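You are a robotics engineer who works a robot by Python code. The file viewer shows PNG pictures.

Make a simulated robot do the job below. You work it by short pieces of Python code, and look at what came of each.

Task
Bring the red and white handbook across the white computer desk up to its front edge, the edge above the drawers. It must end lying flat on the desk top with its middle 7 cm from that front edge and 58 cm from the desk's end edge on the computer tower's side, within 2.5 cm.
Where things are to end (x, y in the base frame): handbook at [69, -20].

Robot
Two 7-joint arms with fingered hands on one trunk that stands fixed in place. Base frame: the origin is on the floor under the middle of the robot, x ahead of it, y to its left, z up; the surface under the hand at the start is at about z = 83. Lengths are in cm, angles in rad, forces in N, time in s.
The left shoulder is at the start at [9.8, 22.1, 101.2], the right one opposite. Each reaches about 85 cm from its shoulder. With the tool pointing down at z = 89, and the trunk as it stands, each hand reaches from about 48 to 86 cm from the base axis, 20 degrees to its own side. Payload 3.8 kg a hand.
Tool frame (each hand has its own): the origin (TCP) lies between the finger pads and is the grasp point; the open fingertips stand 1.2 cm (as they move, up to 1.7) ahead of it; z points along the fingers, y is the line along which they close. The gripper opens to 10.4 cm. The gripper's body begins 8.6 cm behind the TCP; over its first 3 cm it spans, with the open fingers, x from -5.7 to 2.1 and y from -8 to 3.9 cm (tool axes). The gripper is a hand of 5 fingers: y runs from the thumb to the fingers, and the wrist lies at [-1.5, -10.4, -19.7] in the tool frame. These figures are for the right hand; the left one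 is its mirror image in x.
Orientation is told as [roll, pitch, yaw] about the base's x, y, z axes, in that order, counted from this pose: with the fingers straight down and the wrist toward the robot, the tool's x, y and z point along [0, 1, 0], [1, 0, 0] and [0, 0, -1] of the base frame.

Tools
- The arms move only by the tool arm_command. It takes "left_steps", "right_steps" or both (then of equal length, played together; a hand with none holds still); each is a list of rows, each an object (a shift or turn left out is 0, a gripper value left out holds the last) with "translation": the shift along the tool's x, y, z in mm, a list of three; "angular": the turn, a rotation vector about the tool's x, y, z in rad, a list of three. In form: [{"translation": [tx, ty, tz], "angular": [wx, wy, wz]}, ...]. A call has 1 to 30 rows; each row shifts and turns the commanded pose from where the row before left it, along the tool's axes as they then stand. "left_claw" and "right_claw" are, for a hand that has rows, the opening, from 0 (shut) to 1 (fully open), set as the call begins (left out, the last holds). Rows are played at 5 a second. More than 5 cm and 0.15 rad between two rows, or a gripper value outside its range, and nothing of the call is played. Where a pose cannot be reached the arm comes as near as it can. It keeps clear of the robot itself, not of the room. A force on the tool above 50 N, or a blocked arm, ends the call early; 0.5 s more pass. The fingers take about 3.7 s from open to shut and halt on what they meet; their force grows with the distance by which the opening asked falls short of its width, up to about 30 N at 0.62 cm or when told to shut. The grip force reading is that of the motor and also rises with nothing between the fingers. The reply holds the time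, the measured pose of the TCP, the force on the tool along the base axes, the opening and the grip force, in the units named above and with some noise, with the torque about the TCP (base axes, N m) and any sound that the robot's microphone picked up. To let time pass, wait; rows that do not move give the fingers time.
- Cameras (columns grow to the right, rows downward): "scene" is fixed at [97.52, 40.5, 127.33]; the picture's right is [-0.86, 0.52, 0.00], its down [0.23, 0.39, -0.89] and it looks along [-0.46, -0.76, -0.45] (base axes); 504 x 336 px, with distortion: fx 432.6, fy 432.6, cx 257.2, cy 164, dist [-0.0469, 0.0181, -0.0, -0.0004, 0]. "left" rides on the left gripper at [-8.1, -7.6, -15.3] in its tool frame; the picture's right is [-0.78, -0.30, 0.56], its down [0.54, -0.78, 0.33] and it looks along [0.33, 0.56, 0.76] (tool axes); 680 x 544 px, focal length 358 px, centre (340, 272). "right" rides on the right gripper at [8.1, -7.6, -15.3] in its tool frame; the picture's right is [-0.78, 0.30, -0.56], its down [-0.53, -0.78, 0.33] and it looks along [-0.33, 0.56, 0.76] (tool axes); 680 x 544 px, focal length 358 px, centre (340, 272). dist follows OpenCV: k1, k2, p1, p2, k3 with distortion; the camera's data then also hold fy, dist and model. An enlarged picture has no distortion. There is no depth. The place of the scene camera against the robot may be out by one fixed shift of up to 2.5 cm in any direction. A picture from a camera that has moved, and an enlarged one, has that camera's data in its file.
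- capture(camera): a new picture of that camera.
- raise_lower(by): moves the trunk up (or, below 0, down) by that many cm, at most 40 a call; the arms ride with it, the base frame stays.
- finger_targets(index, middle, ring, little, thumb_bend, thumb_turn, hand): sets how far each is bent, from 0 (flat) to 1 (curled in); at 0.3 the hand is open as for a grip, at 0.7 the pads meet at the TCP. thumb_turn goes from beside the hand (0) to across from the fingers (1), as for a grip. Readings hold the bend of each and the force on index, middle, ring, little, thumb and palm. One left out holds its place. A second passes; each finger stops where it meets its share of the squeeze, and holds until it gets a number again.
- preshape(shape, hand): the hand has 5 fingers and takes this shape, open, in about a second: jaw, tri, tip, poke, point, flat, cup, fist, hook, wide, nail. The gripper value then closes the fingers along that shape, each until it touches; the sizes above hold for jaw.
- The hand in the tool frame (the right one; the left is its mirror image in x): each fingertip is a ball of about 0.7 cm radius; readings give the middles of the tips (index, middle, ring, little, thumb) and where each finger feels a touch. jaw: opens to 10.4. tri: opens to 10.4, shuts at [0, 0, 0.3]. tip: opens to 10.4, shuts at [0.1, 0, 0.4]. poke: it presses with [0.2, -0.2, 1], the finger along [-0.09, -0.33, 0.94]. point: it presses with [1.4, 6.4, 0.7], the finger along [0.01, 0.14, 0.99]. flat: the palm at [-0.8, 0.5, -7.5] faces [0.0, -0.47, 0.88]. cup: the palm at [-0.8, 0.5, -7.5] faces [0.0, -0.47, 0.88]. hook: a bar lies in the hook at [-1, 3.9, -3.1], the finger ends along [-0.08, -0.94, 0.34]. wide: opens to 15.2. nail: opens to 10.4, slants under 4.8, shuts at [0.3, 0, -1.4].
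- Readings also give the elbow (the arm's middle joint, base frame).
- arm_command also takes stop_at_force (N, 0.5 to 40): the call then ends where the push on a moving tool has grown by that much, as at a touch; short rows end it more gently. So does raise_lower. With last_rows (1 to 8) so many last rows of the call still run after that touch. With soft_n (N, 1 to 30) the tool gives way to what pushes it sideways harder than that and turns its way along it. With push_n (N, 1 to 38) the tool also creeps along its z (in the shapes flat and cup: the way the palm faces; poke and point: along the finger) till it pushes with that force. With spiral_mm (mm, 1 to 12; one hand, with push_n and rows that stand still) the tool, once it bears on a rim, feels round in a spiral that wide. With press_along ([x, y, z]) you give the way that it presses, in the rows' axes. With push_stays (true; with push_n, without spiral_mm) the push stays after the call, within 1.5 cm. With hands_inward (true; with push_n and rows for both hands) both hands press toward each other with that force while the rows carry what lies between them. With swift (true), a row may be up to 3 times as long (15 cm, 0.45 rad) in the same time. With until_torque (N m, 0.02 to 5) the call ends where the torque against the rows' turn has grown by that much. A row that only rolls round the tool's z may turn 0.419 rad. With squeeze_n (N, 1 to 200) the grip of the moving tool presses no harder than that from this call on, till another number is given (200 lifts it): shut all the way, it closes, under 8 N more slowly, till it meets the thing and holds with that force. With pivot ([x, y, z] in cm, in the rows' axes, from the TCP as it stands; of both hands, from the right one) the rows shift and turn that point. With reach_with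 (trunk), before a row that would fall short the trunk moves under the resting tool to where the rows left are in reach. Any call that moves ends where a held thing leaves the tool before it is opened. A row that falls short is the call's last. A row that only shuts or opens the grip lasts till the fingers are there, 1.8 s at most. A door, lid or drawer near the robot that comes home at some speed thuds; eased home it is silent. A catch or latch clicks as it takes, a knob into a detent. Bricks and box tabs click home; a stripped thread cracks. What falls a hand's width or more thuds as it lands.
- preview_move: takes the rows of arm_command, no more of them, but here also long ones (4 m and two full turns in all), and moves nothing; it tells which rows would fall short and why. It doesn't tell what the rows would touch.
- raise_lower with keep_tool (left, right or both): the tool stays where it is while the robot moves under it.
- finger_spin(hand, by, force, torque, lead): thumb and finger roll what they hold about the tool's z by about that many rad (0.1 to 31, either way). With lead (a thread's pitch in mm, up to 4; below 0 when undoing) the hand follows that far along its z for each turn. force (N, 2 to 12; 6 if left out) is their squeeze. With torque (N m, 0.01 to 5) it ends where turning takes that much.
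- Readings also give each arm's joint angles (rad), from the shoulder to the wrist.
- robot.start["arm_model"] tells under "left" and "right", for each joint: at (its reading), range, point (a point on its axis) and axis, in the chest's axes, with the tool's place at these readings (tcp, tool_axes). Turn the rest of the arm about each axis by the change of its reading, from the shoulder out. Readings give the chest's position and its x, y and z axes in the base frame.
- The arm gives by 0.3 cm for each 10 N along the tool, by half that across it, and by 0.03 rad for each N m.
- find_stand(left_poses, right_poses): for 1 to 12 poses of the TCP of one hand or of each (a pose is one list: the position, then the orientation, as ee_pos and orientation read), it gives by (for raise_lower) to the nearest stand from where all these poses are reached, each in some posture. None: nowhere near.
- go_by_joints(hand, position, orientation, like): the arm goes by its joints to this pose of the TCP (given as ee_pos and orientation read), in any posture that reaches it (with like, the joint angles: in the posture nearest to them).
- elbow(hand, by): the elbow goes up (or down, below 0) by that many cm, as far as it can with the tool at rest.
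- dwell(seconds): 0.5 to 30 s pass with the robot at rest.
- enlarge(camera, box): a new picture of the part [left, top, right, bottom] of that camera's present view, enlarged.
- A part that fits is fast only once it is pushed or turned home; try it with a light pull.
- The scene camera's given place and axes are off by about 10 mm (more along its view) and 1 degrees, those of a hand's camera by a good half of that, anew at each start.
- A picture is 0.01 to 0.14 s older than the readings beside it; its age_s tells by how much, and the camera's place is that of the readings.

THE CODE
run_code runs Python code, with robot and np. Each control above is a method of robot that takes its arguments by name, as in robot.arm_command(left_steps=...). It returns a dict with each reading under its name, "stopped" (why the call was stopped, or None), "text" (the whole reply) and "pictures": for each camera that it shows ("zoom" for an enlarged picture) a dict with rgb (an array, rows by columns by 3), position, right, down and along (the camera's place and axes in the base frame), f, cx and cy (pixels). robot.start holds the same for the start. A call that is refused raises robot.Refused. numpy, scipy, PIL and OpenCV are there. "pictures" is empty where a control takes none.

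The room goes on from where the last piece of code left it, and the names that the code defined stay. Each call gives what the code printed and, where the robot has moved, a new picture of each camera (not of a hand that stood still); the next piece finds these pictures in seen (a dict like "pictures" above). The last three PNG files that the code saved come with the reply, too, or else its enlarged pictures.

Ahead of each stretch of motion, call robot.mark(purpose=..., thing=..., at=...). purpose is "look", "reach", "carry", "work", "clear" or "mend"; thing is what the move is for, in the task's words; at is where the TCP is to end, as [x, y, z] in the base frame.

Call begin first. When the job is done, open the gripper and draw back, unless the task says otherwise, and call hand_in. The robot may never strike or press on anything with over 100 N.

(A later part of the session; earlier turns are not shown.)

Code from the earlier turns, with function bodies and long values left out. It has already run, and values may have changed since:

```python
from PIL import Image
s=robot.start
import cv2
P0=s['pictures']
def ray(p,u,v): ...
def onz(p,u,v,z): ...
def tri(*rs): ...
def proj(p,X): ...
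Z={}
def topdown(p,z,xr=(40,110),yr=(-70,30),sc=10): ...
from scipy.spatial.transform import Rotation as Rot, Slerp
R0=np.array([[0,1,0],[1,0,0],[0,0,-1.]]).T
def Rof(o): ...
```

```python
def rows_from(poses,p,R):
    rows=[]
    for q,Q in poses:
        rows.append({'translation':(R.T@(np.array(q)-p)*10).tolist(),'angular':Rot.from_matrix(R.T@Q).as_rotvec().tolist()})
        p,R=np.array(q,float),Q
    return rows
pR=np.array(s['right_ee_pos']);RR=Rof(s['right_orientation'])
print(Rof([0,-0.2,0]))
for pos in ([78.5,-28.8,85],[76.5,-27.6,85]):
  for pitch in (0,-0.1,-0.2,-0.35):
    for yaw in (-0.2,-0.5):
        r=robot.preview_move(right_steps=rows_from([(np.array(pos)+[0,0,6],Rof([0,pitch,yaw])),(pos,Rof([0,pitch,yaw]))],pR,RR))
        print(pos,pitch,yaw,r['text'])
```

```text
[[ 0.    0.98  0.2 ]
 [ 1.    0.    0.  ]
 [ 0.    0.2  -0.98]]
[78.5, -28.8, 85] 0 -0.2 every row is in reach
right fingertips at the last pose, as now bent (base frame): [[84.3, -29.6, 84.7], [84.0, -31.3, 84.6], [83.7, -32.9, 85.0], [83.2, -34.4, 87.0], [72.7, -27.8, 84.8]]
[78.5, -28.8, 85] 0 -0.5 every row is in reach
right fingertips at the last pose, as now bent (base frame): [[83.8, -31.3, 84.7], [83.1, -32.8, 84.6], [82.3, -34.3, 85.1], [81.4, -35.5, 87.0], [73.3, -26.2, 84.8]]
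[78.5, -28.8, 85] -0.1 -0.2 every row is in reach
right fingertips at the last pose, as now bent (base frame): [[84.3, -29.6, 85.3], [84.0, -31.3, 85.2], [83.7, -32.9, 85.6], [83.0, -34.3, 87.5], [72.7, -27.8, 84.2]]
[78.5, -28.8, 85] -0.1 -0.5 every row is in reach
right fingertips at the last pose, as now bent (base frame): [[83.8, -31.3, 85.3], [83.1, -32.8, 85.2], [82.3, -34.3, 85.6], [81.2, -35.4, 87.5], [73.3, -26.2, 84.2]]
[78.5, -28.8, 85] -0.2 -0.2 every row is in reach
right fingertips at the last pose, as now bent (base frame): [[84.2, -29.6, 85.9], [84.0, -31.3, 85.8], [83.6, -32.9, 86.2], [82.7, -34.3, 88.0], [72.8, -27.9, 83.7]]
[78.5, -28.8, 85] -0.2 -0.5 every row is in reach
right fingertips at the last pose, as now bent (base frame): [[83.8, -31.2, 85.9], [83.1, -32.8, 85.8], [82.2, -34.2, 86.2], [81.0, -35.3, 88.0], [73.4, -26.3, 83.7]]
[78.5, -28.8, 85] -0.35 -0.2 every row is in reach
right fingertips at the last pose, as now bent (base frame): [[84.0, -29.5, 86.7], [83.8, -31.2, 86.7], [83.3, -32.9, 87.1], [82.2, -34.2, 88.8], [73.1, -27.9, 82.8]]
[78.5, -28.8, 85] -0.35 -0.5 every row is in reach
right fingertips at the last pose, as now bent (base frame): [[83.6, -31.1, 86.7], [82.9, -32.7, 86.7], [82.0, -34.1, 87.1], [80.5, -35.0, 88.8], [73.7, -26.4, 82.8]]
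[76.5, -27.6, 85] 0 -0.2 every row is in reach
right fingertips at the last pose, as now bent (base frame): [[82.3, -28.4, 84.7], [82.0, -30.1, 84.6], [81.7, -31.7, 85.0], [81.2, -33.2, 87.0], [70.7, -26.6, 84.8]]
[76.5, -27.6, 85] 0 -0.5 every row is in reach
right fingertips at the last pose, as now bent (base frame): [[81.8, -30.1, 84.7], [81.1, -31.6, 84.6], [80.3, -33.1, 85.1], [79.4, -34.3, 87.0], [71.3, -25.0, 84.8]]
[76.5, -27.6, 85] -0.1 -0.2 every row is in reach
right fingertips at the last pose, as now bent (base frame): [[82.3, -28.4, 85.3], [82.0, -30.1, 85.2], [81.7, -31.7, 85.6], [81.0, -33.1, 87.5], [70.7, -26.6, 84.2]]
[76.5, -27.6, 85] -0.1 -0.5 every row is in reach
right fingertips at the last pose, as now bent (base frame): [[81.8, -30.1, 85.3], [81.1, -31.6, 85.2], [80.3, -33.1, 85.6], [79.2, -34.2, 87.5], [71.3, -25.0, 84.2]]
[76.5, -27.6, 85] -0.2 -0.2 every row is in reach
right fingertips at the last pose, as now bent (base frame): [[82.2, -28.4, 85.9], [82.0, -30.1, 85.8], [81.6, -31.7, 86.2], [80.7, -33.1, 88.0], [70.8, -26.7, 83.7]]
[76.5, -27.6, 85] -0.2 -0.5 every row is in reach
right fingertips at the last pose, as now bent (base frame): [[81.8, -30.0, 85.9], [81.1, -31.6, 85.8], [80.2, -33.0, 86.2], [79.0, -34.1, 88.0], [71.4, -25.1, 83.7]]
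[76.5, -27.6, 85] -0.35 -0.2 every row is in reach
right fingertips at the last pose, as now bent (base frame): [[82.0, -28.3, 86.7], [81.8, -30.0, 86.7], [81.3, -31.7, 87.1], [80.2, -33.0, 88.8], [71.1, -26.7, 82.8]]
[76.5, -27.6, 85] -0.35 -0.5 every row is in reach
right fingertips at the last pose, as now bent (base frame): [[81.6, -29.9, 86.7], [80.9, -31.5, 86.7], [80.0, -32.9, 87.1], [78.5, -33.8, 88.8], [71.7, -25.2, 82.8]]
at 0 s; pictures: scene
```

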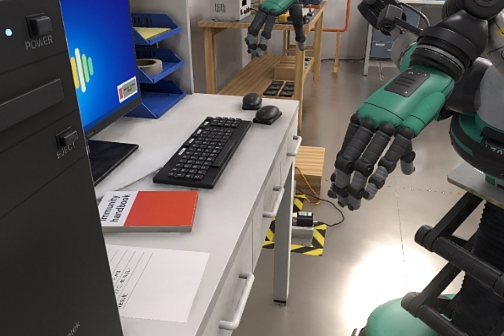

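```python
def ease(n): 
    t=np.arange(1,n+1)/n; return (1-np.cos(np.pi*t))/2
def bez(pts,t):
    pts=[np.array(p,float) for p in pts]
    while len(pts)>1: pts=[a*(1-t)+b*t for a,b in zip(pts,pts[1:])]
    return pts[0]
def path(pts,Ra,Rb,n):
    sl=Slerp([0,1],Rot.from_matrix([Ra,Rb]))
    return [(bez(pts,t),sl(t).as_matrix()) for t in ease(n)]
hov=np.array([77.5,-28.0,91.0]);Rh=Rof([0,0,-0.4])
poses=path([pR,[63,-32,103],hov],RR,Rh,16)
rows=rows_from(poses,pR,RR)
print(max(np.linalg.norm(r['translation']) for r in rows))
pv=robot.preview_move(right_steps=rows);print(pv['text'])
if 'every row is in reach' in pv['text']:
    robot.mark(purpose='reach',thing='red and white handbook',at=hov.tolist())
    r=robot.arm_command(right_steps=rows,right_claw=0.62);print(r['text'])
```

```text
40.90949352718251
every row is in reach
right fingertips at the last pose, as now bent (base frame): [[83.0, -29.9, 90.7], [82.5, -31.5, 90.6], [81.8, -33.1, 91.0], [81.0, -34.4, 92.9], [72.0, -25.9, 90.8]]
t: 5.0
left_ee_pos: [59.76, 8.49, 102.27]
left_orientation: [0.0, 0.002, 0.002]
left_contact_force: [0.7, 0.1, 0.3]
left_moment: [0.0, 0.0, -0.01]
left_grip_width: 10.36
left_grip_force: 0.1
left_shape: jaw
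left_bend: [0.3, 0.3, 0.3, 0.3, 0.3, 0.97]
left_finger forces: [0.1, 0.0, 0.1, 0.1, 0.0, 0.0]
left_fingertips: [[-0.5, 5.8, 0.38], [1.03, 5.95, 0.35], [2.8, 6.05, 0.05], [4.38, 5.76, -1.89], [0.05, -5.94, 0.23]]
left_joint angles: [1.707, 0.333, -0.698, 1.658, 0.754, -2.011, 0.775]
left_elbow: [38.13, 29.9, 98.38]
right_ee_pos: [77.34, -28.23, 90.9]
right_orientation: [-0.004, -0.003, -0.399]
right_contact_force: [1.0, 0.1, -0.8]
right_moment: [0.05, -0.03, 0.04]
right_grip_width: 6.68
right_grip_force: 0.0
right_shape: jaw
right_bend: [0.45, 0.45, 0.45, 0.45, 0.44, 0.99]
right_finger forces: [0.1, 0.0, 0.1, 0.1, 0.1, 0.0]
right_fingertips: [[0.57, 3.88, 0.39], [-1.06, 3.88, 0.31], [-2.78, 4.06, 0.04], [-4.3, 4.23, -1.24], [-0.01, -4.08, 0.39]]
right_joint angles: [1.815, 0.492, -1.052, 0.923, 0.78, -1.419, 0.707]
right_elbow: [36.65, -33.45, 100.5]
right joints allow a turn about the tool's z of: [0.698, -0.873]
trunk travel left (down, up): [-10.9, 34.8]
chest position: [5.94, 0.04, 102.35]
chest axes: [[0.9506, 0.0, -0.3104], [0.0, 1.0, 0.0001], [0.3104, -0.0001, 0.9506]]
at 5 s; pictures: scene, right
```

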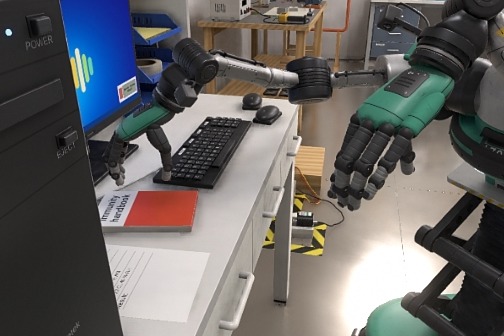

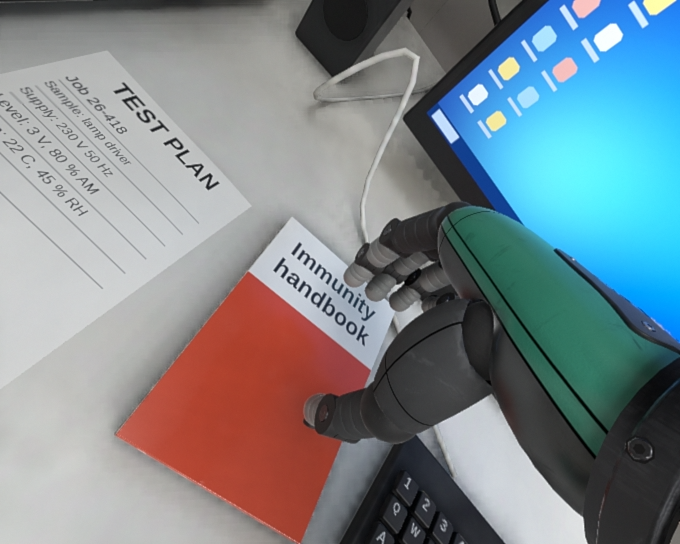

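```python
P1=dict(seen);r1=r
p=P1['right']
print({a:(b if a!='rgb' else b.shape) for a,b in p.items()})
Image.fromarray(p['rgb']).resize((1360,1088),Image.LANCZOS).save('h_r.png')
print('A',tri(ray(Z['r'],90,116),ray(p,115,434)))
print('B',tri(ray(Z['r'],262,402),ray(p,301,543)))
print('D',tri(ray(Z['r'],455,91),ray(p,292,217)))
print('SL',tri(ray(Z['r'],345,99),ray(p,248,271)))
print('SR',tri(ray(Z['r'],493,346),ray(p,371,370)))
print('paper far right',tri(ray(Z['re'],1328/2,194/2),ray(p,251,206)))
Z['s1']=robot.enlarge(camera='scene',box=[85,140,235,240])['pictures']['zoom']
Image.fromarray(Z['s1']['rgb']).resize((1008,2*Z['s1']['rgb'].shape[0]),Image.LANCZOS).save('h_s.png')
```

```text
{'position': array([ 73.56, -17.58, 106.2 ]), 'right': array([-0.03, -0.83,  0.56]), 'down': array([-0.92, -0.19, -0.33]), 'along': array([ 0.38, -0.53, -0.76]), 'f': 358.1, 'cx': 340.0, 'cy': 272.0, 'age_s': 0.027, 'rgb': (544, 680, 3)}
A (array([ 73.32, -19.4 ,  84.08]), [0.15, 0.15])
B (array([ 67.16, -29.65,  84.19]), [0.06, 0.06])
D (array([ 88.69, -28.68,  83.96]), [0.11, 0.11])
SL (array([ 83.34, -25.45,  83.97]), [0.12, 0.12])
SR (array([ 77.13, -35.64,  84.11]), [0.06, 0.06])
paper far right (array([ 89.49, -25.77,  82.56]), [0.11, 0.11])
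at 5 s; pictures: h_r.png, h_s.png
```

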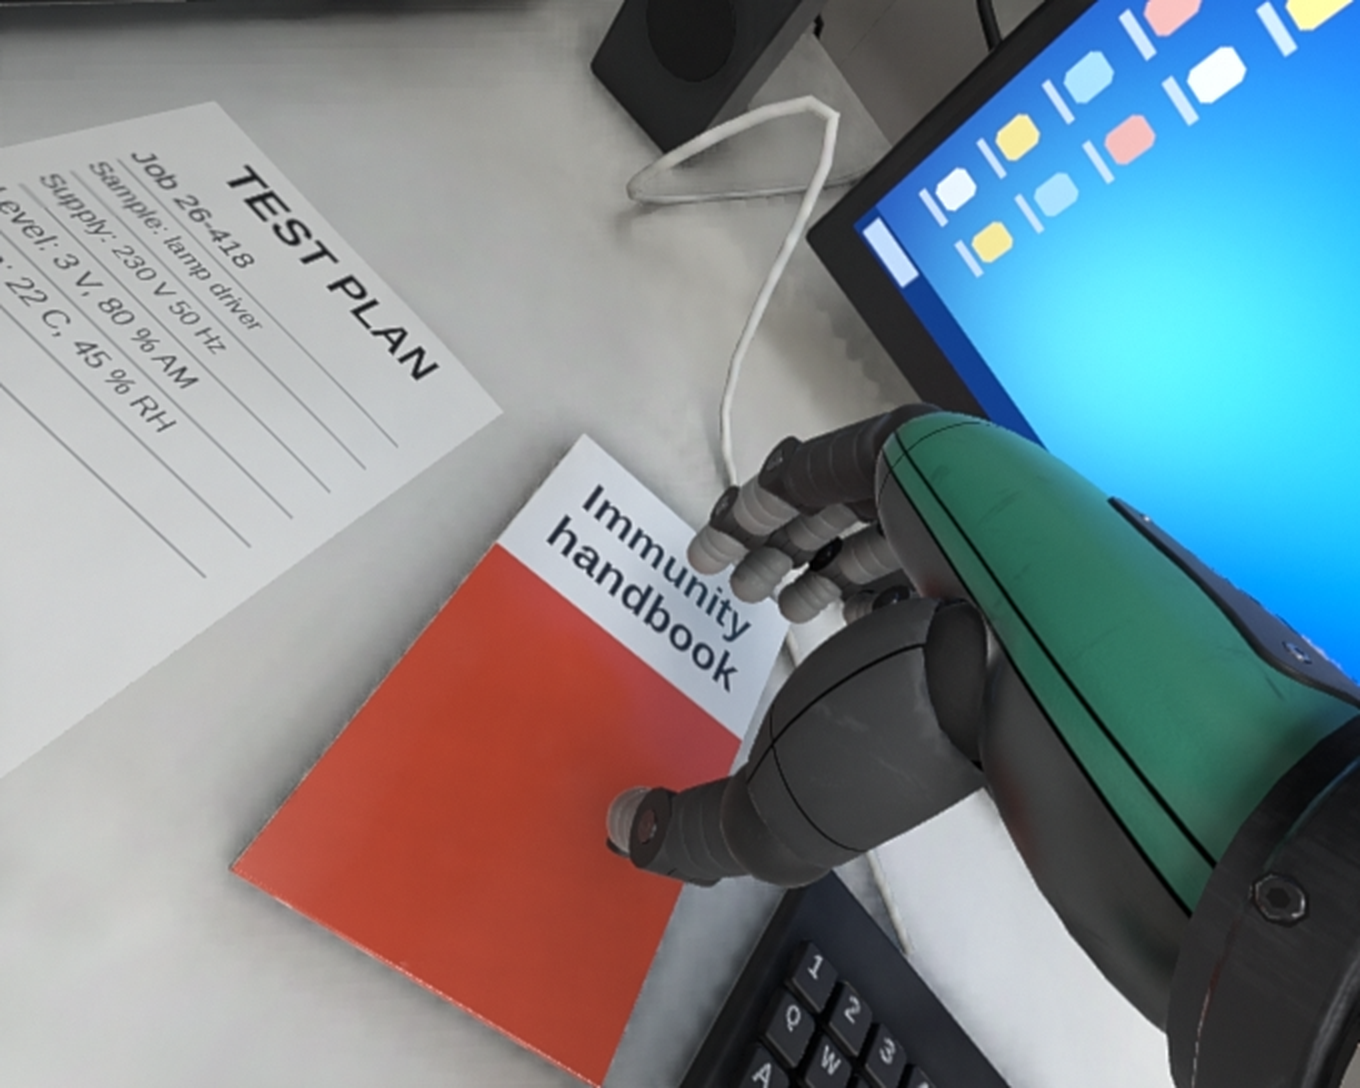

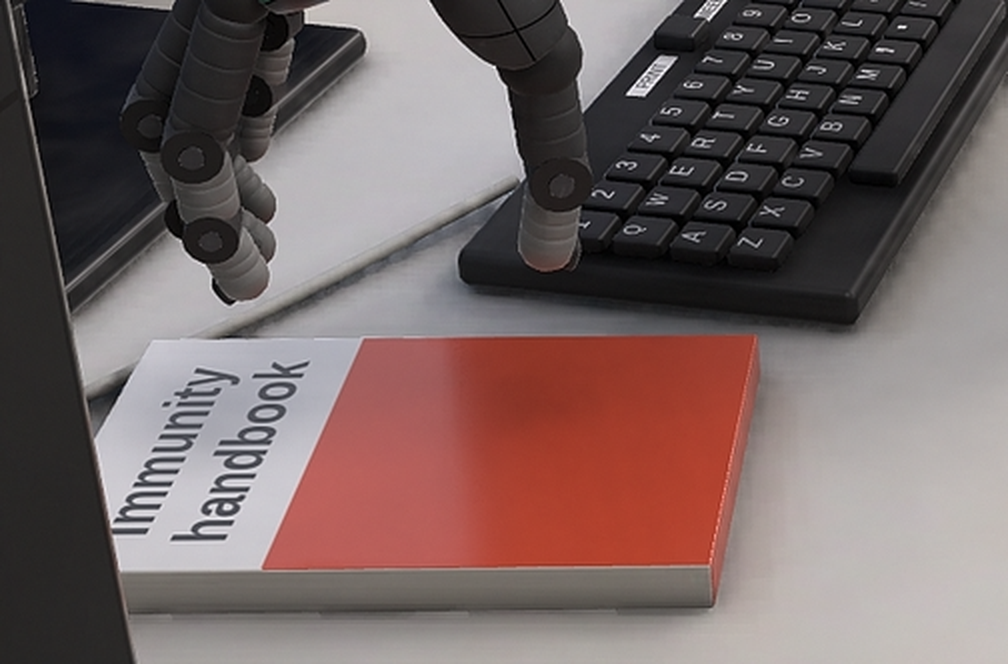

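```python
pc=np.array(r1['right_ee_pos']);Rc=Rof(r1['right_orientation'])
Rt=Rof([0,0,-0.4])@Rot.from_rotvec([0,0.04,0]).as_matrix()
dz=[0.5]*9+[0.35,0.25]+[0.18]*12
sl=Slerp([0,1],Rot.from_matrix([Rc,Rt]))
poses=[];z=pc[2]
for i,d in enumerate(dz):
    z-=d;t=min(1,(i+1)/9)
    xy=pc[:2]*(1-t)+np.array([77.3,-28.5])*t
    poses.append((np.array([*xy,z]),sl(t).as_matrix()))
print(poses[-1][0])
robot.mark(purpose='reach',thing='red and white handbook',at=[77.3,-28.5,85.1])
r=robot.arm_command(right_steps=rows_from(poses,pc,Rc),stop_at_force=3.0);print(r['text'])
```

```text
[ 77.3  -28.5   83.64]
t: 8.7
left_ee_pos: [59.75, 8.5, 102.26]
left_orientation: [0.0, 0.002, 0.002]
left_contact_force: [1.0, -0.3, 0.2]
left_moment: [-0.03, 0.03, 0.01]
left_grip_width: 10.36
left_grip_force: 0.0
left_shape: jaw
left_bend: [0.3, 0.3, 0.3, 0.3, 0.3, 0.97]
left_finger forces: [0.0, 0.0, 0.0, 0.0, 0.1, 0.0]
left_fingertips: [[-0.5, 5.8, 0.38], [1.03, 5.95, 0.35], [2.8, 6.05, 0.05], [4.38, 5.76, -1.89], [0.05, -5.94, 0.23]]
left_joint angles: [1.707, 0.335, -0.698, 1.66, 0.754, -2.011, 0.775]
left_elbow: [37.84, 29.82, 98.35]
right_ee_pos: [77.57, -28.55, 85.57]
right_orientation: [0.04, -0.003, -0.398]
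right_contact_force: [0.1, -0.6, 1.7]
right_moment: [-0.01, -0.03, -0.04]
right_grip_width: 5.24
right_grip_force: 10.6
right_shape: jaw
right_bend: [0.5, 0.47, 0.45, 0.45, 0.51, 1.0]
right_finger forces: [0.1, 1.3, 0.0, 0.0, 0.0, 0.0]
right_fingertips: [[0.59, 3.37, 0.47], [-1.11, 3.64, 0.4], [-2.78, 4.06, 0.04], [-4.3, 4.23, -1.24], [0.08, -3.0, 0.29]]
right_touch: [-, [-1.46, 3.59, 1.22], -, -, -]
right_joint angles: [1.698, 0.538, -1.031, 0.983, 0.77, -1.328, 0.756]
right_elbow: [35.94, -34.63, 97.72]
right joints allow a turn about the tool's z of: [0.698, -1.047]
trunk travel left (down, up): [-10.8, 34.8]
chest position: [5.93, 0.05, 102.34]
chest axes: [[0.9506, 0.0, -0.3103], [0.0, 1.0, 0.0], [0.3103, 0.0, 0.9506]]
stopped in row 15 (right hand): the force on the tool changed by as much as was asked; the commanded pose now lies on the row's line, as far along as the tool got
at 9 s; pictures: scene, right
```

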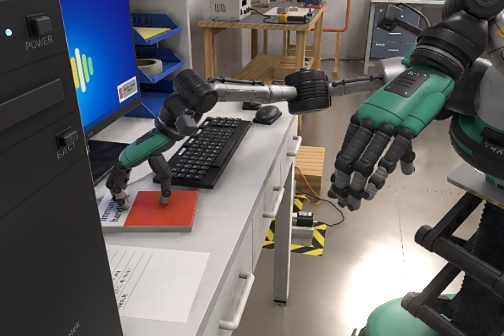

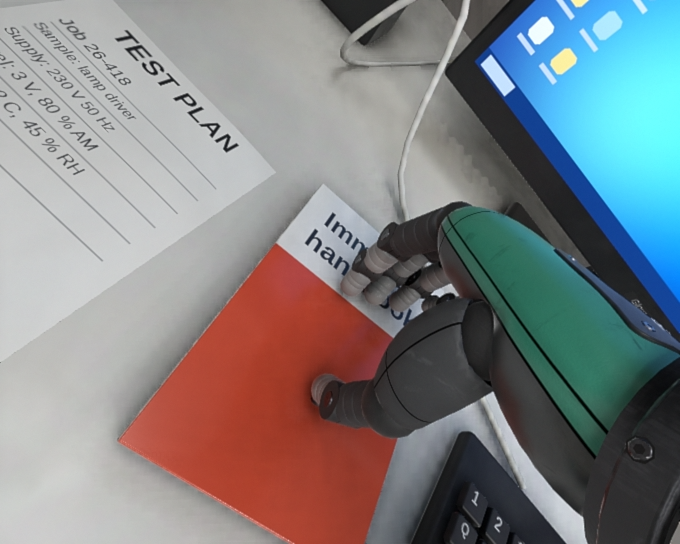

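```python
P2=dict(seen);r2=r
Z['a2']=robot.enlarge(camera='right',box=[90,150,440,460])['pictures']['zoom']
Z['s2']=robot.enlarge(camera='scene',box=[85,160,235,260])['pictures']['zoom']
for k in ['a2','s2']:
    p=Z[k];Image.fromarray(p['rgb']).resize((p['rgb'].shape[1]*2,p['rgb'].shape[0]*2),Image.LANCZOS).save(f'z_{k}.png')
for nm,p,pts in (('start',Z['r'],dict(A=(90,116),D=(455,91),SL=(345,99),B=(262,402))),('hover',P1['right'],dict(A=(115,434),D=(292,217),SL=(248,271),B=(301,543))),('touch',P2['right'],dict(A=(118,440),D=(323,184),SL=(276,242)))):
    print(nm,{k:onz(p,*uv,84.3)[:2] for k,uv in pts.items()})
```

```text
start {'A': array([ 73.15, -19.61]), 'D': array([ 88.36, -28.77]), 'SL': array([ 83.03, -25.58]), 'B': array([ 67.11, -29.7 ])}
hover {'A': array([ 73.28, -19.24]), 'D': array([ 88.37, -28.41]), 'SL': array([ 83.12, -25.22]), 'B': array([ 67.17, -29.53])}
touch {'A': array([ 73.31, -19.31]), 'D': array([ 88.33, -28.43]), 'SL': array([ 83.17, -25.27])}
at 9 s; pictures: z_a2.png, z_s2.png
```

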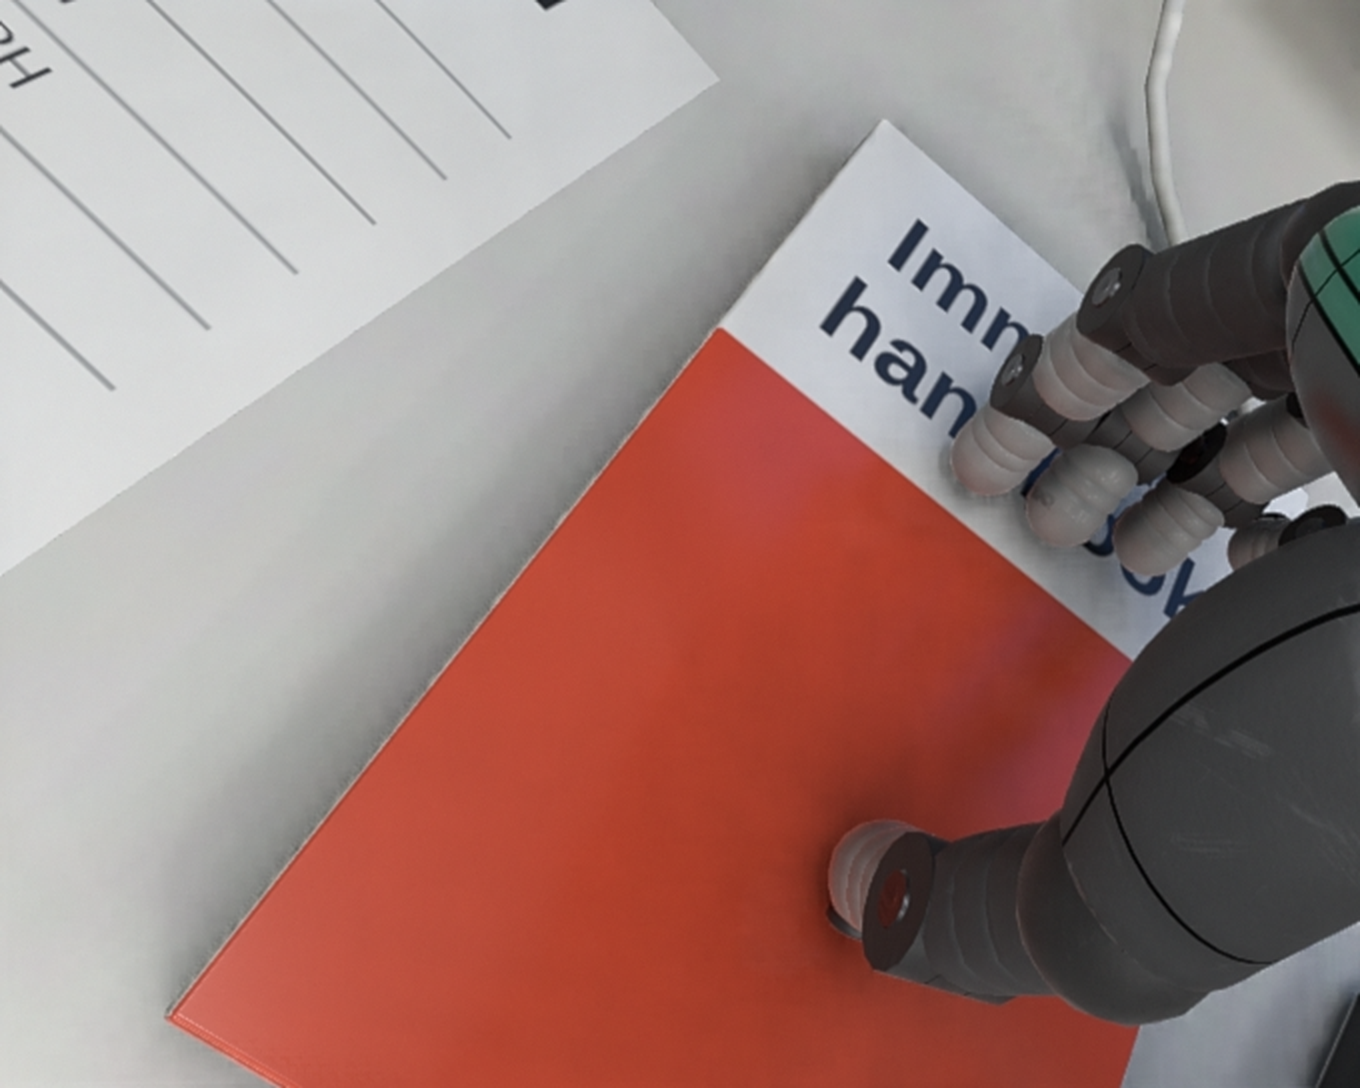

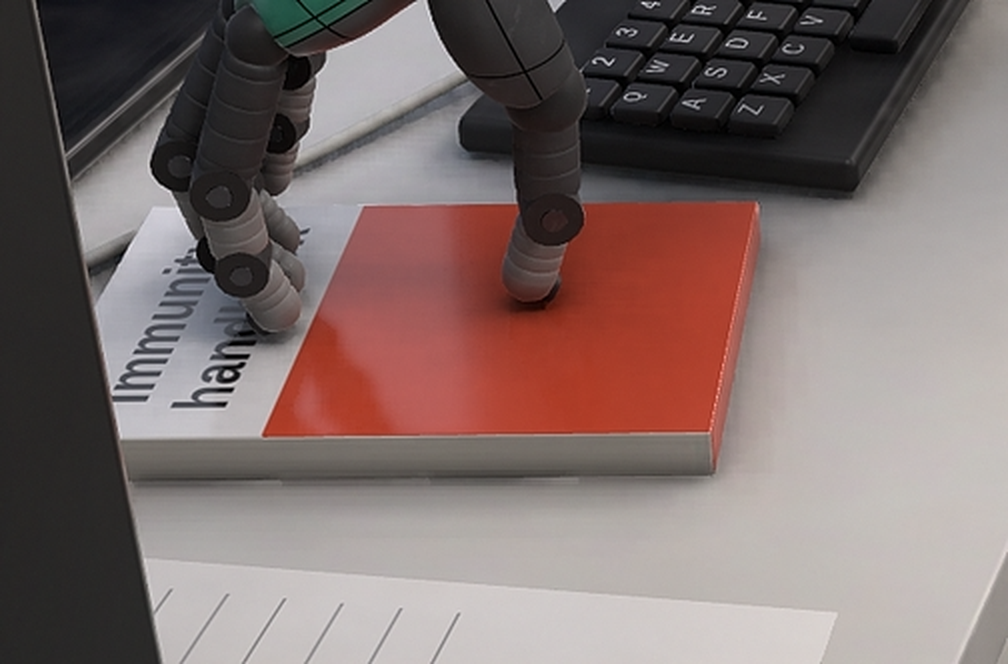

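```python
def brief(r):
    for l in r['text'].split('\n'):
        if not l.startswith(('left_','chest')): print(l)
pc=np.array(r2['right_ee_pos']);Rc=Rof(r2['right_orientation'])
shift=np.array([69.3-77.75,-20.3+29.0,0])
u=shift/np.linalg.norm(shift)
ds=[0,0,0,0.15,0.35,0.5,0.6,0.6,0.6,0.6,0.6,0.5,0.3]
poses=[(pc+u*d,Rc) for d in np.cumsum(ds)]
robot.mark(purpose='work',thing='red and white handbook',at=(pc+shift).round(1).tolist())
r=robot.arm_command(right_steps=rows_from(poses,pc,Rc),push_n=8,press_along=(Rc.T@[0,0,-1]).tolist());brief(r)
```

```text
t: 12.2
right_ee_pos: [74.24, -25.2, 85.52]
right_orientation: [0.04, -0.011, -0.4]
right_contact_force: [1.1, -1.8, 7.4]
right_moment: [-0.21, -0.2, -0.03]
right_grip_width: 6.25
right_grip_force: 0.1
right_shape: jaw
right_bend: [0.45, 0.46, 0.45, 0.45, 0.47, 0.99]
right_finger forces: [0.0, 6.9, 0.1, 0.0, 0.0, 0.0]
right_fingertips: [[0.6, 3.82, 0.4], [-1.09, 3.94, 0.41], [-2.78, 4.06, 0.04], [-4.3, 4.23, -1.24], [0.05, -4.09, 0.16]]
right_touch: [-, [-1.43, 3.75, 1.14], -, -, -]
right_joint angles: [1.635, 0.606, -1.026, 1.243, 0.738, -1.431, 0.901]
right_elbow: [34.74, -36.63, 96.36]
right joints allow a turn about the tool's z of: [1.047, -1.396]
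trunk travel left (down, up): [-10.8, 34.8]
at 12 s; pictures: scene, right
```

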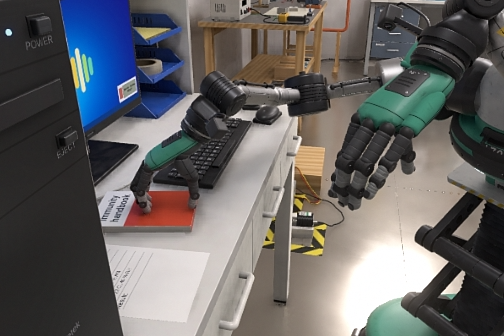

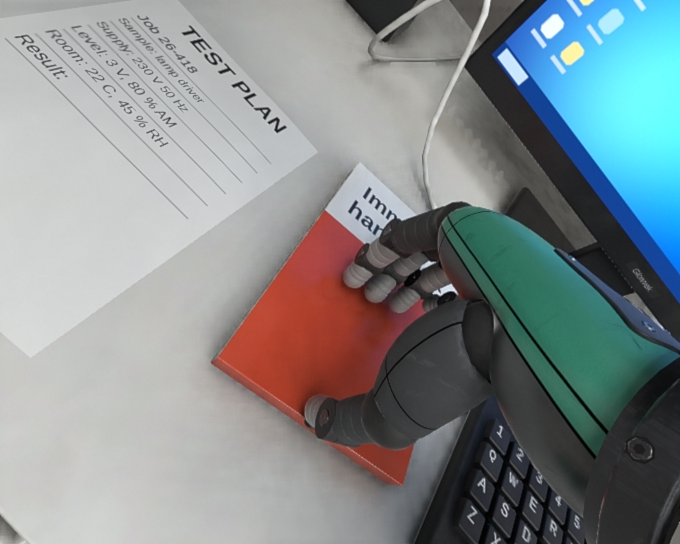

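```python
P3=dict(seen);r3=r
print({k:onz(P3['right'],*uv,84.3)[:2] for k,uv in dict(A=(214,360),D=(359,162),B=(403,483)).items()})
Z['s3']=robot.enlarge(camera='scene',box=[120,170,204,226])['pictures']['zoom']
Z['s3l']=robot.enlarge(camera='scene',box=[320,145,425,215])['pictures']['zoom']
Z['r3']=robot.enlarge(camera='right',box=[325,215,465,327])['pictures']['zoom']
for k in ['s3','s3l','r3']:
    p=Z[k];Image.fromarray(p['rgb']).resize((p['rgb'].shape[1]*2,p['rgb'].shape[0]*2),Image.LANCZOS).save(f'z_{k}.png')
```

```text
{'A': array([ 72.95, -19.06]), 'D': array([ 88.07, -28.23]), 'B': array([ 67.1, -29.4])}
at 12 s; pictures: z_s3.png, z_s3l.png, z_r3.png
```

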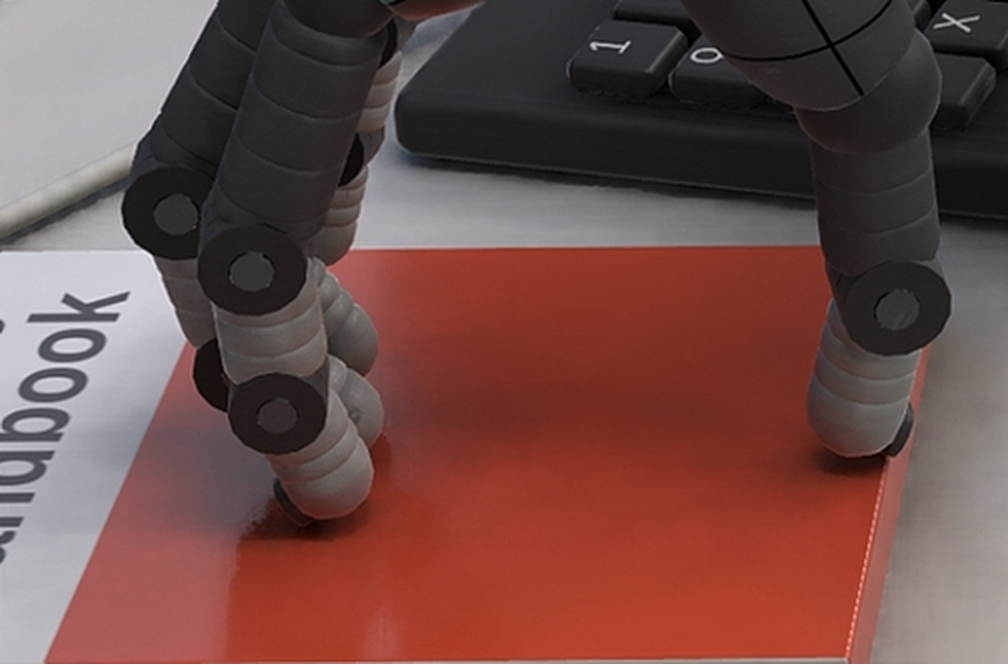

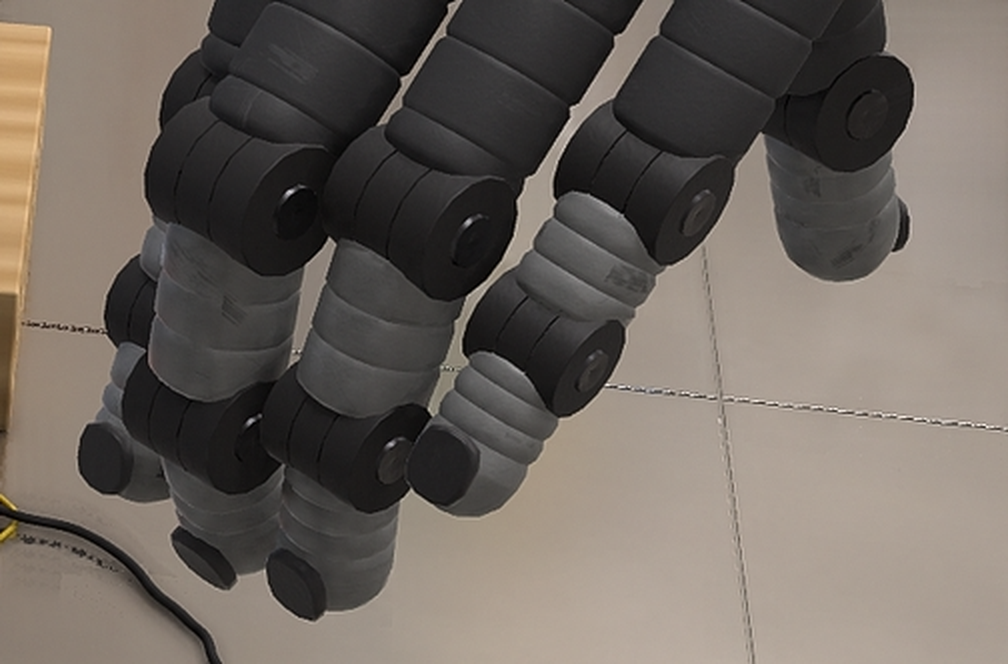

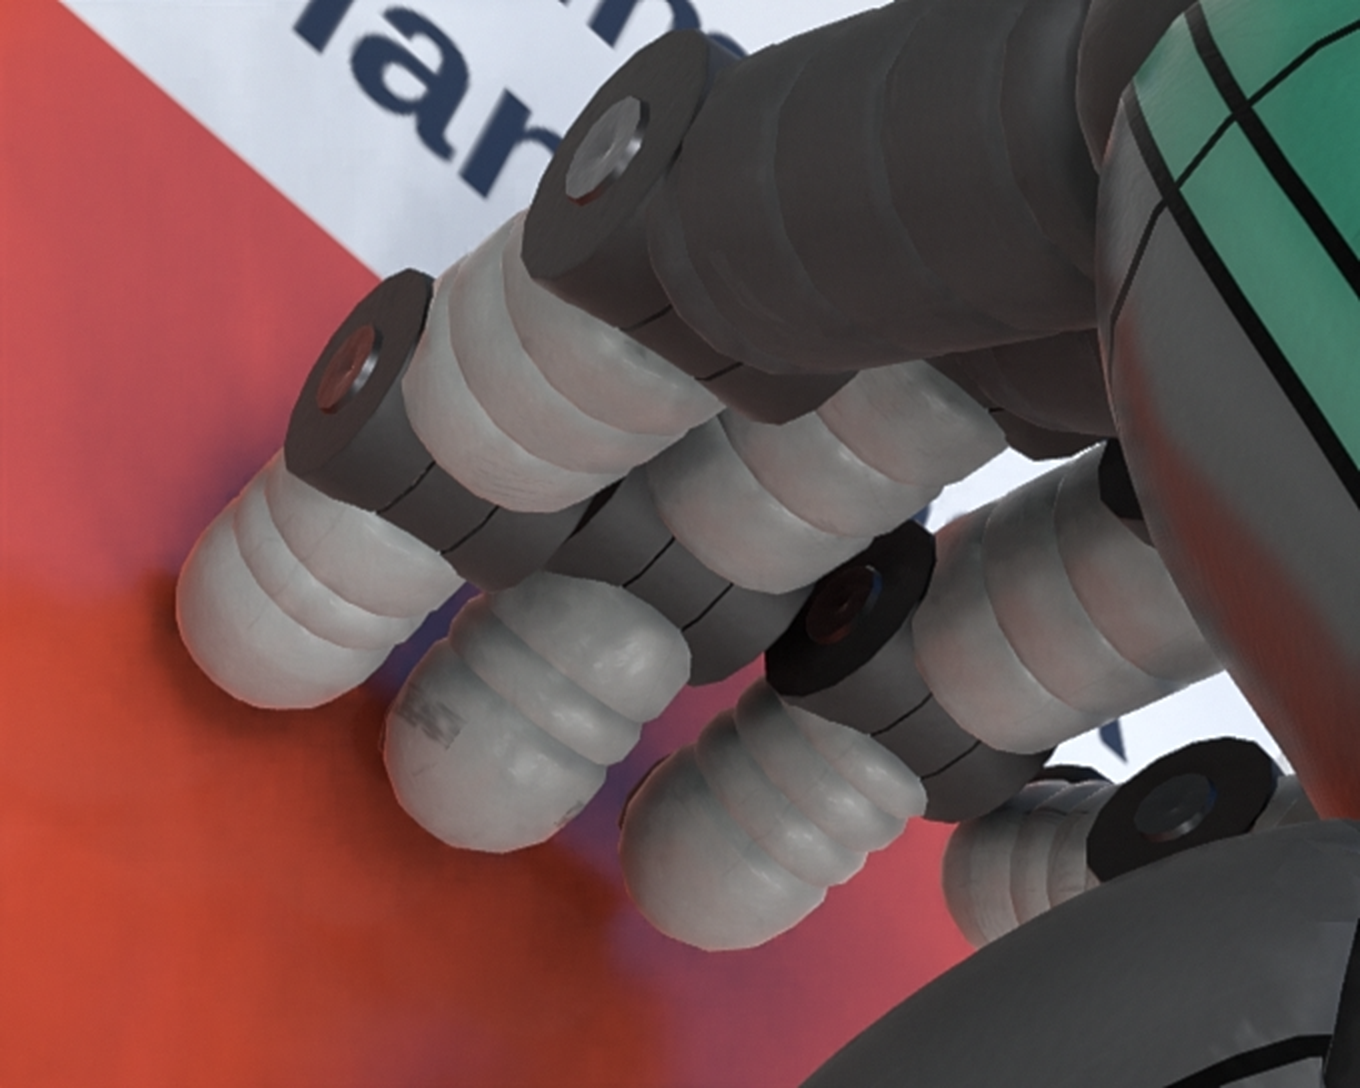

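```python
pc=np.array(r3['right_ee_pos']);Rc=Rof(r3['right_orientation'])
tg=pc+np.array([-3.0,1.0,2.0])
poses=path([pc,pc+[0,0,1.8],tg],Rc,Rc,4)
robot.mark(purpose='mend',thing='red and white handbook',at=tg.round(1).tolist())
r=robot.arm_command(right_steps=rows_from(poses,pc,Rc))
print(r['stopped'],r['right_ee_pos'])
r=robot.preshape(shape='flat',hand='right');brief(r)
```

```text
None [71.21, -24.18, 87.12]
t: 14.3
right_ee_pos: [71.25, -24.17, 87.14]
right_orientation: [0.04, 0.003, -0.401]
right_contact_force: [1.3, -0.3, 0.8]
right_moment: [-0.01, -0.01, 0.0]
right_grip_width: 9.59
right_grip_force: 0.1
right_shape: flat
right_bend: [0.02, 0.01, 0.04, 0.07, 0.34, 0.16]
right_finger forces: [0.1, 0.0, 0.1, 0.0, 0.1, 0.0]
right_fingertips: [[1.26, 9.41, -2.21], [-1.11, 10.36, -1.78], [-3.17, 9.37, -2.12], [-5.33, 7.07, -3.11], [4.68, 5.19, -4.47]]
right_joint angles: [1.621, 0.661, -0.998, 1.4, 0.761, -1.531, 0.955]
right_elbow: [34.2, -38.38, 96.74]
trunk travel left (down, up): [-10.8, 34.8]
at 14 s; pictures: scene, right
```

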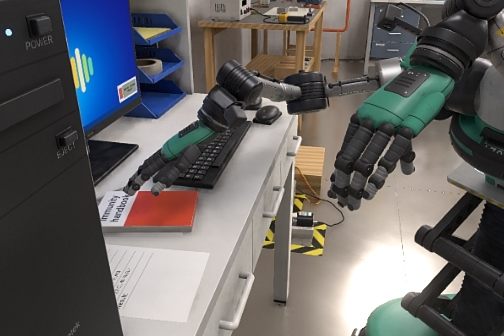

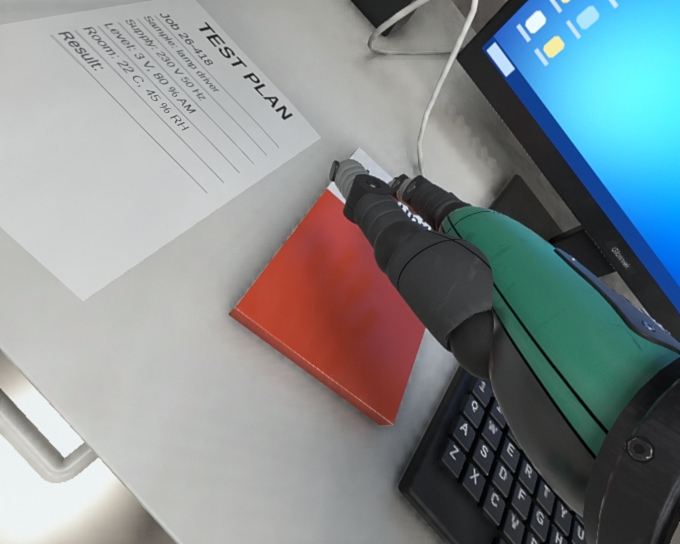

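```python
r4=r
pc=np.array(r4['right_ee_pos']);Rc=Rof(r4['right_orientation'])
tips=np.array(r4['right_fingertips']);ct=tips[:3].mean(0)
Rt=Rof([0,-0.34,-0.4])@Rot.from_rotvec([0,-0.018,0]).as_matrix()
c0=pc+Rc@ct;c1=np.array([76.9,-28.1,85.6])
cp=path([c0,c1+[0,0,1.8],c1],Rc,Rt,8)
poses=[(c-Q@ct,Q) for c,Q in cp]
print(c0,poses[-1][0],'\n',poses[-1][0]+tips@Rt.T)
shift=np.array([69.3-77.6,-20.3+28.85,0])
pv=robot.preview_move(right_steps=rows_from(poses+[(poses[-1][0]+[0,0,-0.8]+shift*t,Rt) for t in (0,.25,.5,.75,1)],pc,Rc));print(pv['text'])
if 'every row is in reach' in pv['text']:
    robot.mark(purpose='reach',thing='red and white handbook',at=poses[-1][0].round(1).tolist())
    r=robot.arm_command(right_steps=rows_from(poses,pc,Rc));brief(r)
    print(np.array(r['right_ee_pos'])+np.array(r['right_fingertips'])@Rof(r['right_orientation']).T)
```

```text
[ 79.77 -28.96  89.11] [ 69.47 -23.91  80.42] 
 [[ 77.48 -25.88  85.62]
 [ 77.5  -28.47  85.58]
 [ 75.72 -29.95  85.6 ]
 [ 72.58 -30.94  85.8 ]
 [ 74.49 -20.86  86.29]]
every row is in reach
right fingertips at the last pose, as now bent (base frame): [[69.1, -17.3, 84.9], [69.1, -19.8, 84.9], [67.3, -21.3, 84.8], [64.2, -22.3, 85.0], [66.2, -12.2, 85.6]]
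t: 16.3
right_ee_pos: [69.49, -23.85, 80.41]
right_orientation: [-0.013, -0.339, -0.401]
right_contact_force: [-1.0, 0.0, 0.8]
right_moment: [0.0, 0.0, -0.01]
right_grip_width: 9.59
right_grip_force: 0.1
right_shape: flat
right_bend: [0.0, 0.0, 0.0, 0.03, 0.32, 0.0]
right_finger forces: [0.0, 0.1, 0.0, 0.0, 0.0, 0.0]
right_fingertips: [[1.12, 9.62, -2.55], [-1.09, 10.58, -1.91], [-3.29, 9.74, -2.38], [-5.37, 7.2, -3.28], [4.05, 5.72, -4.73]]
right_joint angles: [1.424, 0.805, -1.15, 1.742, 0.33, -1.389, 1.278]
right_elbow: [30.02, -41.25, 92.62]
right joints allow a turn about the tool's z of: [2.094, -2.793]
trunk travel left (down, up): [-10.8, 34.8]
[[ 77.52 -26.    86.  ]
 [ 77.67 -28.48  85.74]
 [ 75.93 -30.12  85.93]
 [ 72.64 -30.97  85.96]
 [ 74.63 -21.56  86.72]]
at 16 s; pictures: scene, right
```

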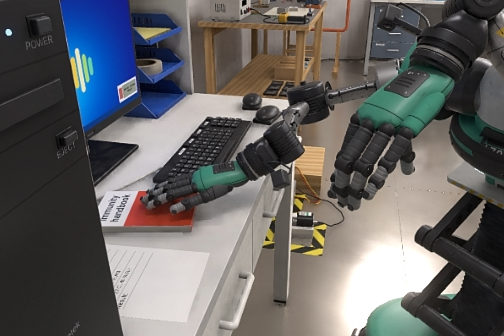

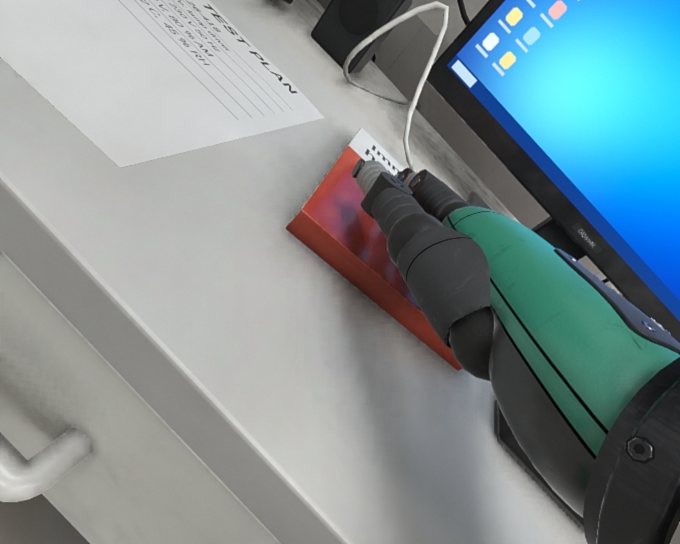

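```python
P5=dict(seen);r5=r
Z['s5']=robot.enlarge(camera='scene',box=[110,150,245,240])['pictures']['zoom']
p=Z['s5'];Image.fromarray(p['rgb']).resize((p['rgb'].shape[1]*2,p['rgb'].shape[0]*2),Image.LANCZOS).save('z_s5.png')
Image.fromarray(P5['right']['rgb']).resize((1360,1088),Image.LANCZOS).save('r5.png')
for uv in ((0,177),(160,352),(343,543)):
    e=onz(P5['right'],*uv,82.95);print(e,(89-(e[0]-e[1]))/2**.5)
print(onz(P5['right'],286,228,82.95),onz(P5['right'],301,210,84.3),onz(P5['right'],361,128,84.3),onz(P5['right'],119,166,82.95))
```

```text
[70.98 -9.89 82.95] 5.744166122802345
[ 66.44 -14.25  82.95] 5.870685252175994
[ 61.36 -19.38  82.95] 5.841104454514928
[ 73.48 -19.38  82.95] [ 73.36 -19.27  84.3 ] [ 88.37 -28.42  84.3 ] [ 73.27 -12.42  82.95]
at 16 s; pictures: z_s5.png, r5.png
```

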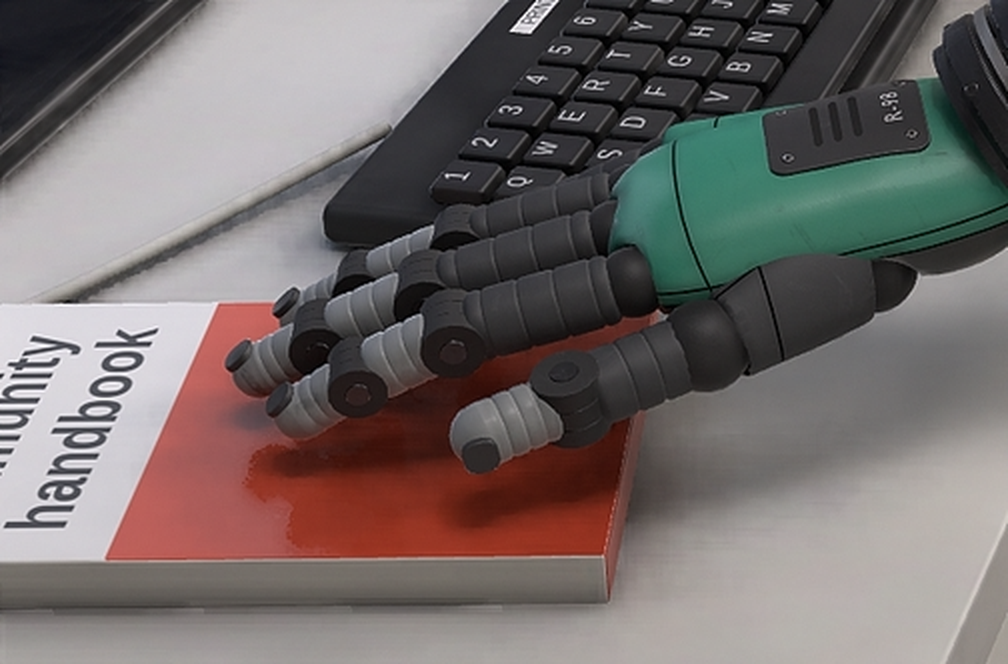

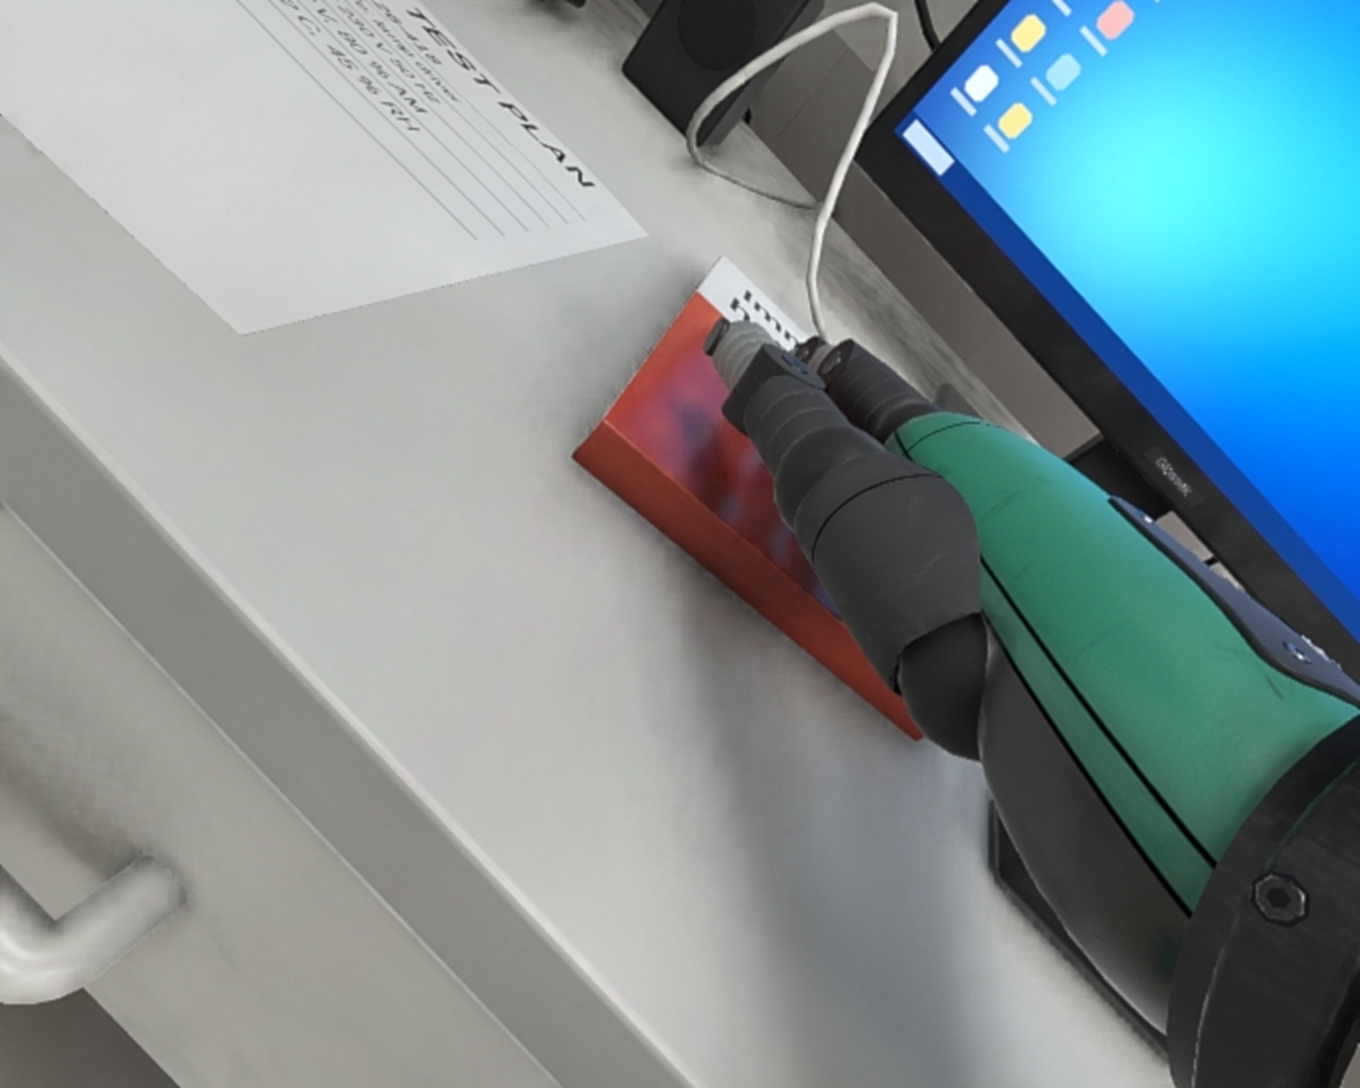

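```python
pc=np.array(r5['right_ee_pos']);Rc=Rof(r5['right_orientation'])
shift=np.array([69.4-77.75,-20.4+29.0,0]);u=shift/np.linalg.norm(shift)
dz=np.cumsum([0.2,0.15]+[0]*16)
ds=np.cumsum([0,0,0,0,0,0,0.15,0.35,0.55,0.7,0.7,0.7,0.7,0.7,0.6,0.5,0.3,0.15])
poses=[(pc+u*d-[0,0,z],Rc) for d,z in zip(ds,dz)]
robot.mark(purpose='work',thing='red and white handbook',at=(pc+shift-[0,0,0.8]).round(1).tolist())
r=robot.arm_command(right_steps=rows_from(poses,pc,Rc),push_n=8,press_along=(Rc.T@[0,0,-1]).tolist());brief(r)
print(np.array(r['right_ee_pos'])+np.array(r['right_fingertips'])@Rof(r['right_orientation']).T)
```

```text
t: 20.4
right_ee_pos: [65.35, -19.66, 79.16]
right_orientation: [-0.01, -0.368, -0.407]
right_contact_force: [2.2, -3.1, 8.4]
right_moment: [-0.24, -0.56, -0.12]
right_grip_width: 0.0
right_grip_force: 0.2
right_shape: flat
right_bend: [0.0, 0.0, 0.0, 0.01, 0.32, 0.0]
right_finger forces: [2.9, 4.4, 1.7, 0.0, 0.0, 0.0]
right_fingertips: [[1.19, 9.63, -2.34], [-1.09, 10.58, -1.91], [-3.29, 9.59, -2.26], [-5.49, 7.38, -3.39], [4.05, 5.72, -4.73]]
right_touch: [[1.24, 9.41, -1.85], [-1.06, 10.57, -1.45], [-3.38, 9.53, -1.79], -, -]
right_joint angles: [1.36, 0.773, -1.169, 1.892, 0.225, -1.527, 1.382]
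right_elbow: [30.14, -40.81, 90.67]
right joints allow a turn about the tool's z of: [1.745, -4.014]
trunk travel left (down, up): [-10.8, 34.8]
[[ 73.31 -21.77  84.8 ]
 [ 73.36 -24.28  84.76]
 [ 71.52 -25.88  84.75]
 [ 68.38 -26.91  85.03]
 [ 70.32 -17.34  85.59]]
at 20 s; pictures: scene, right
```

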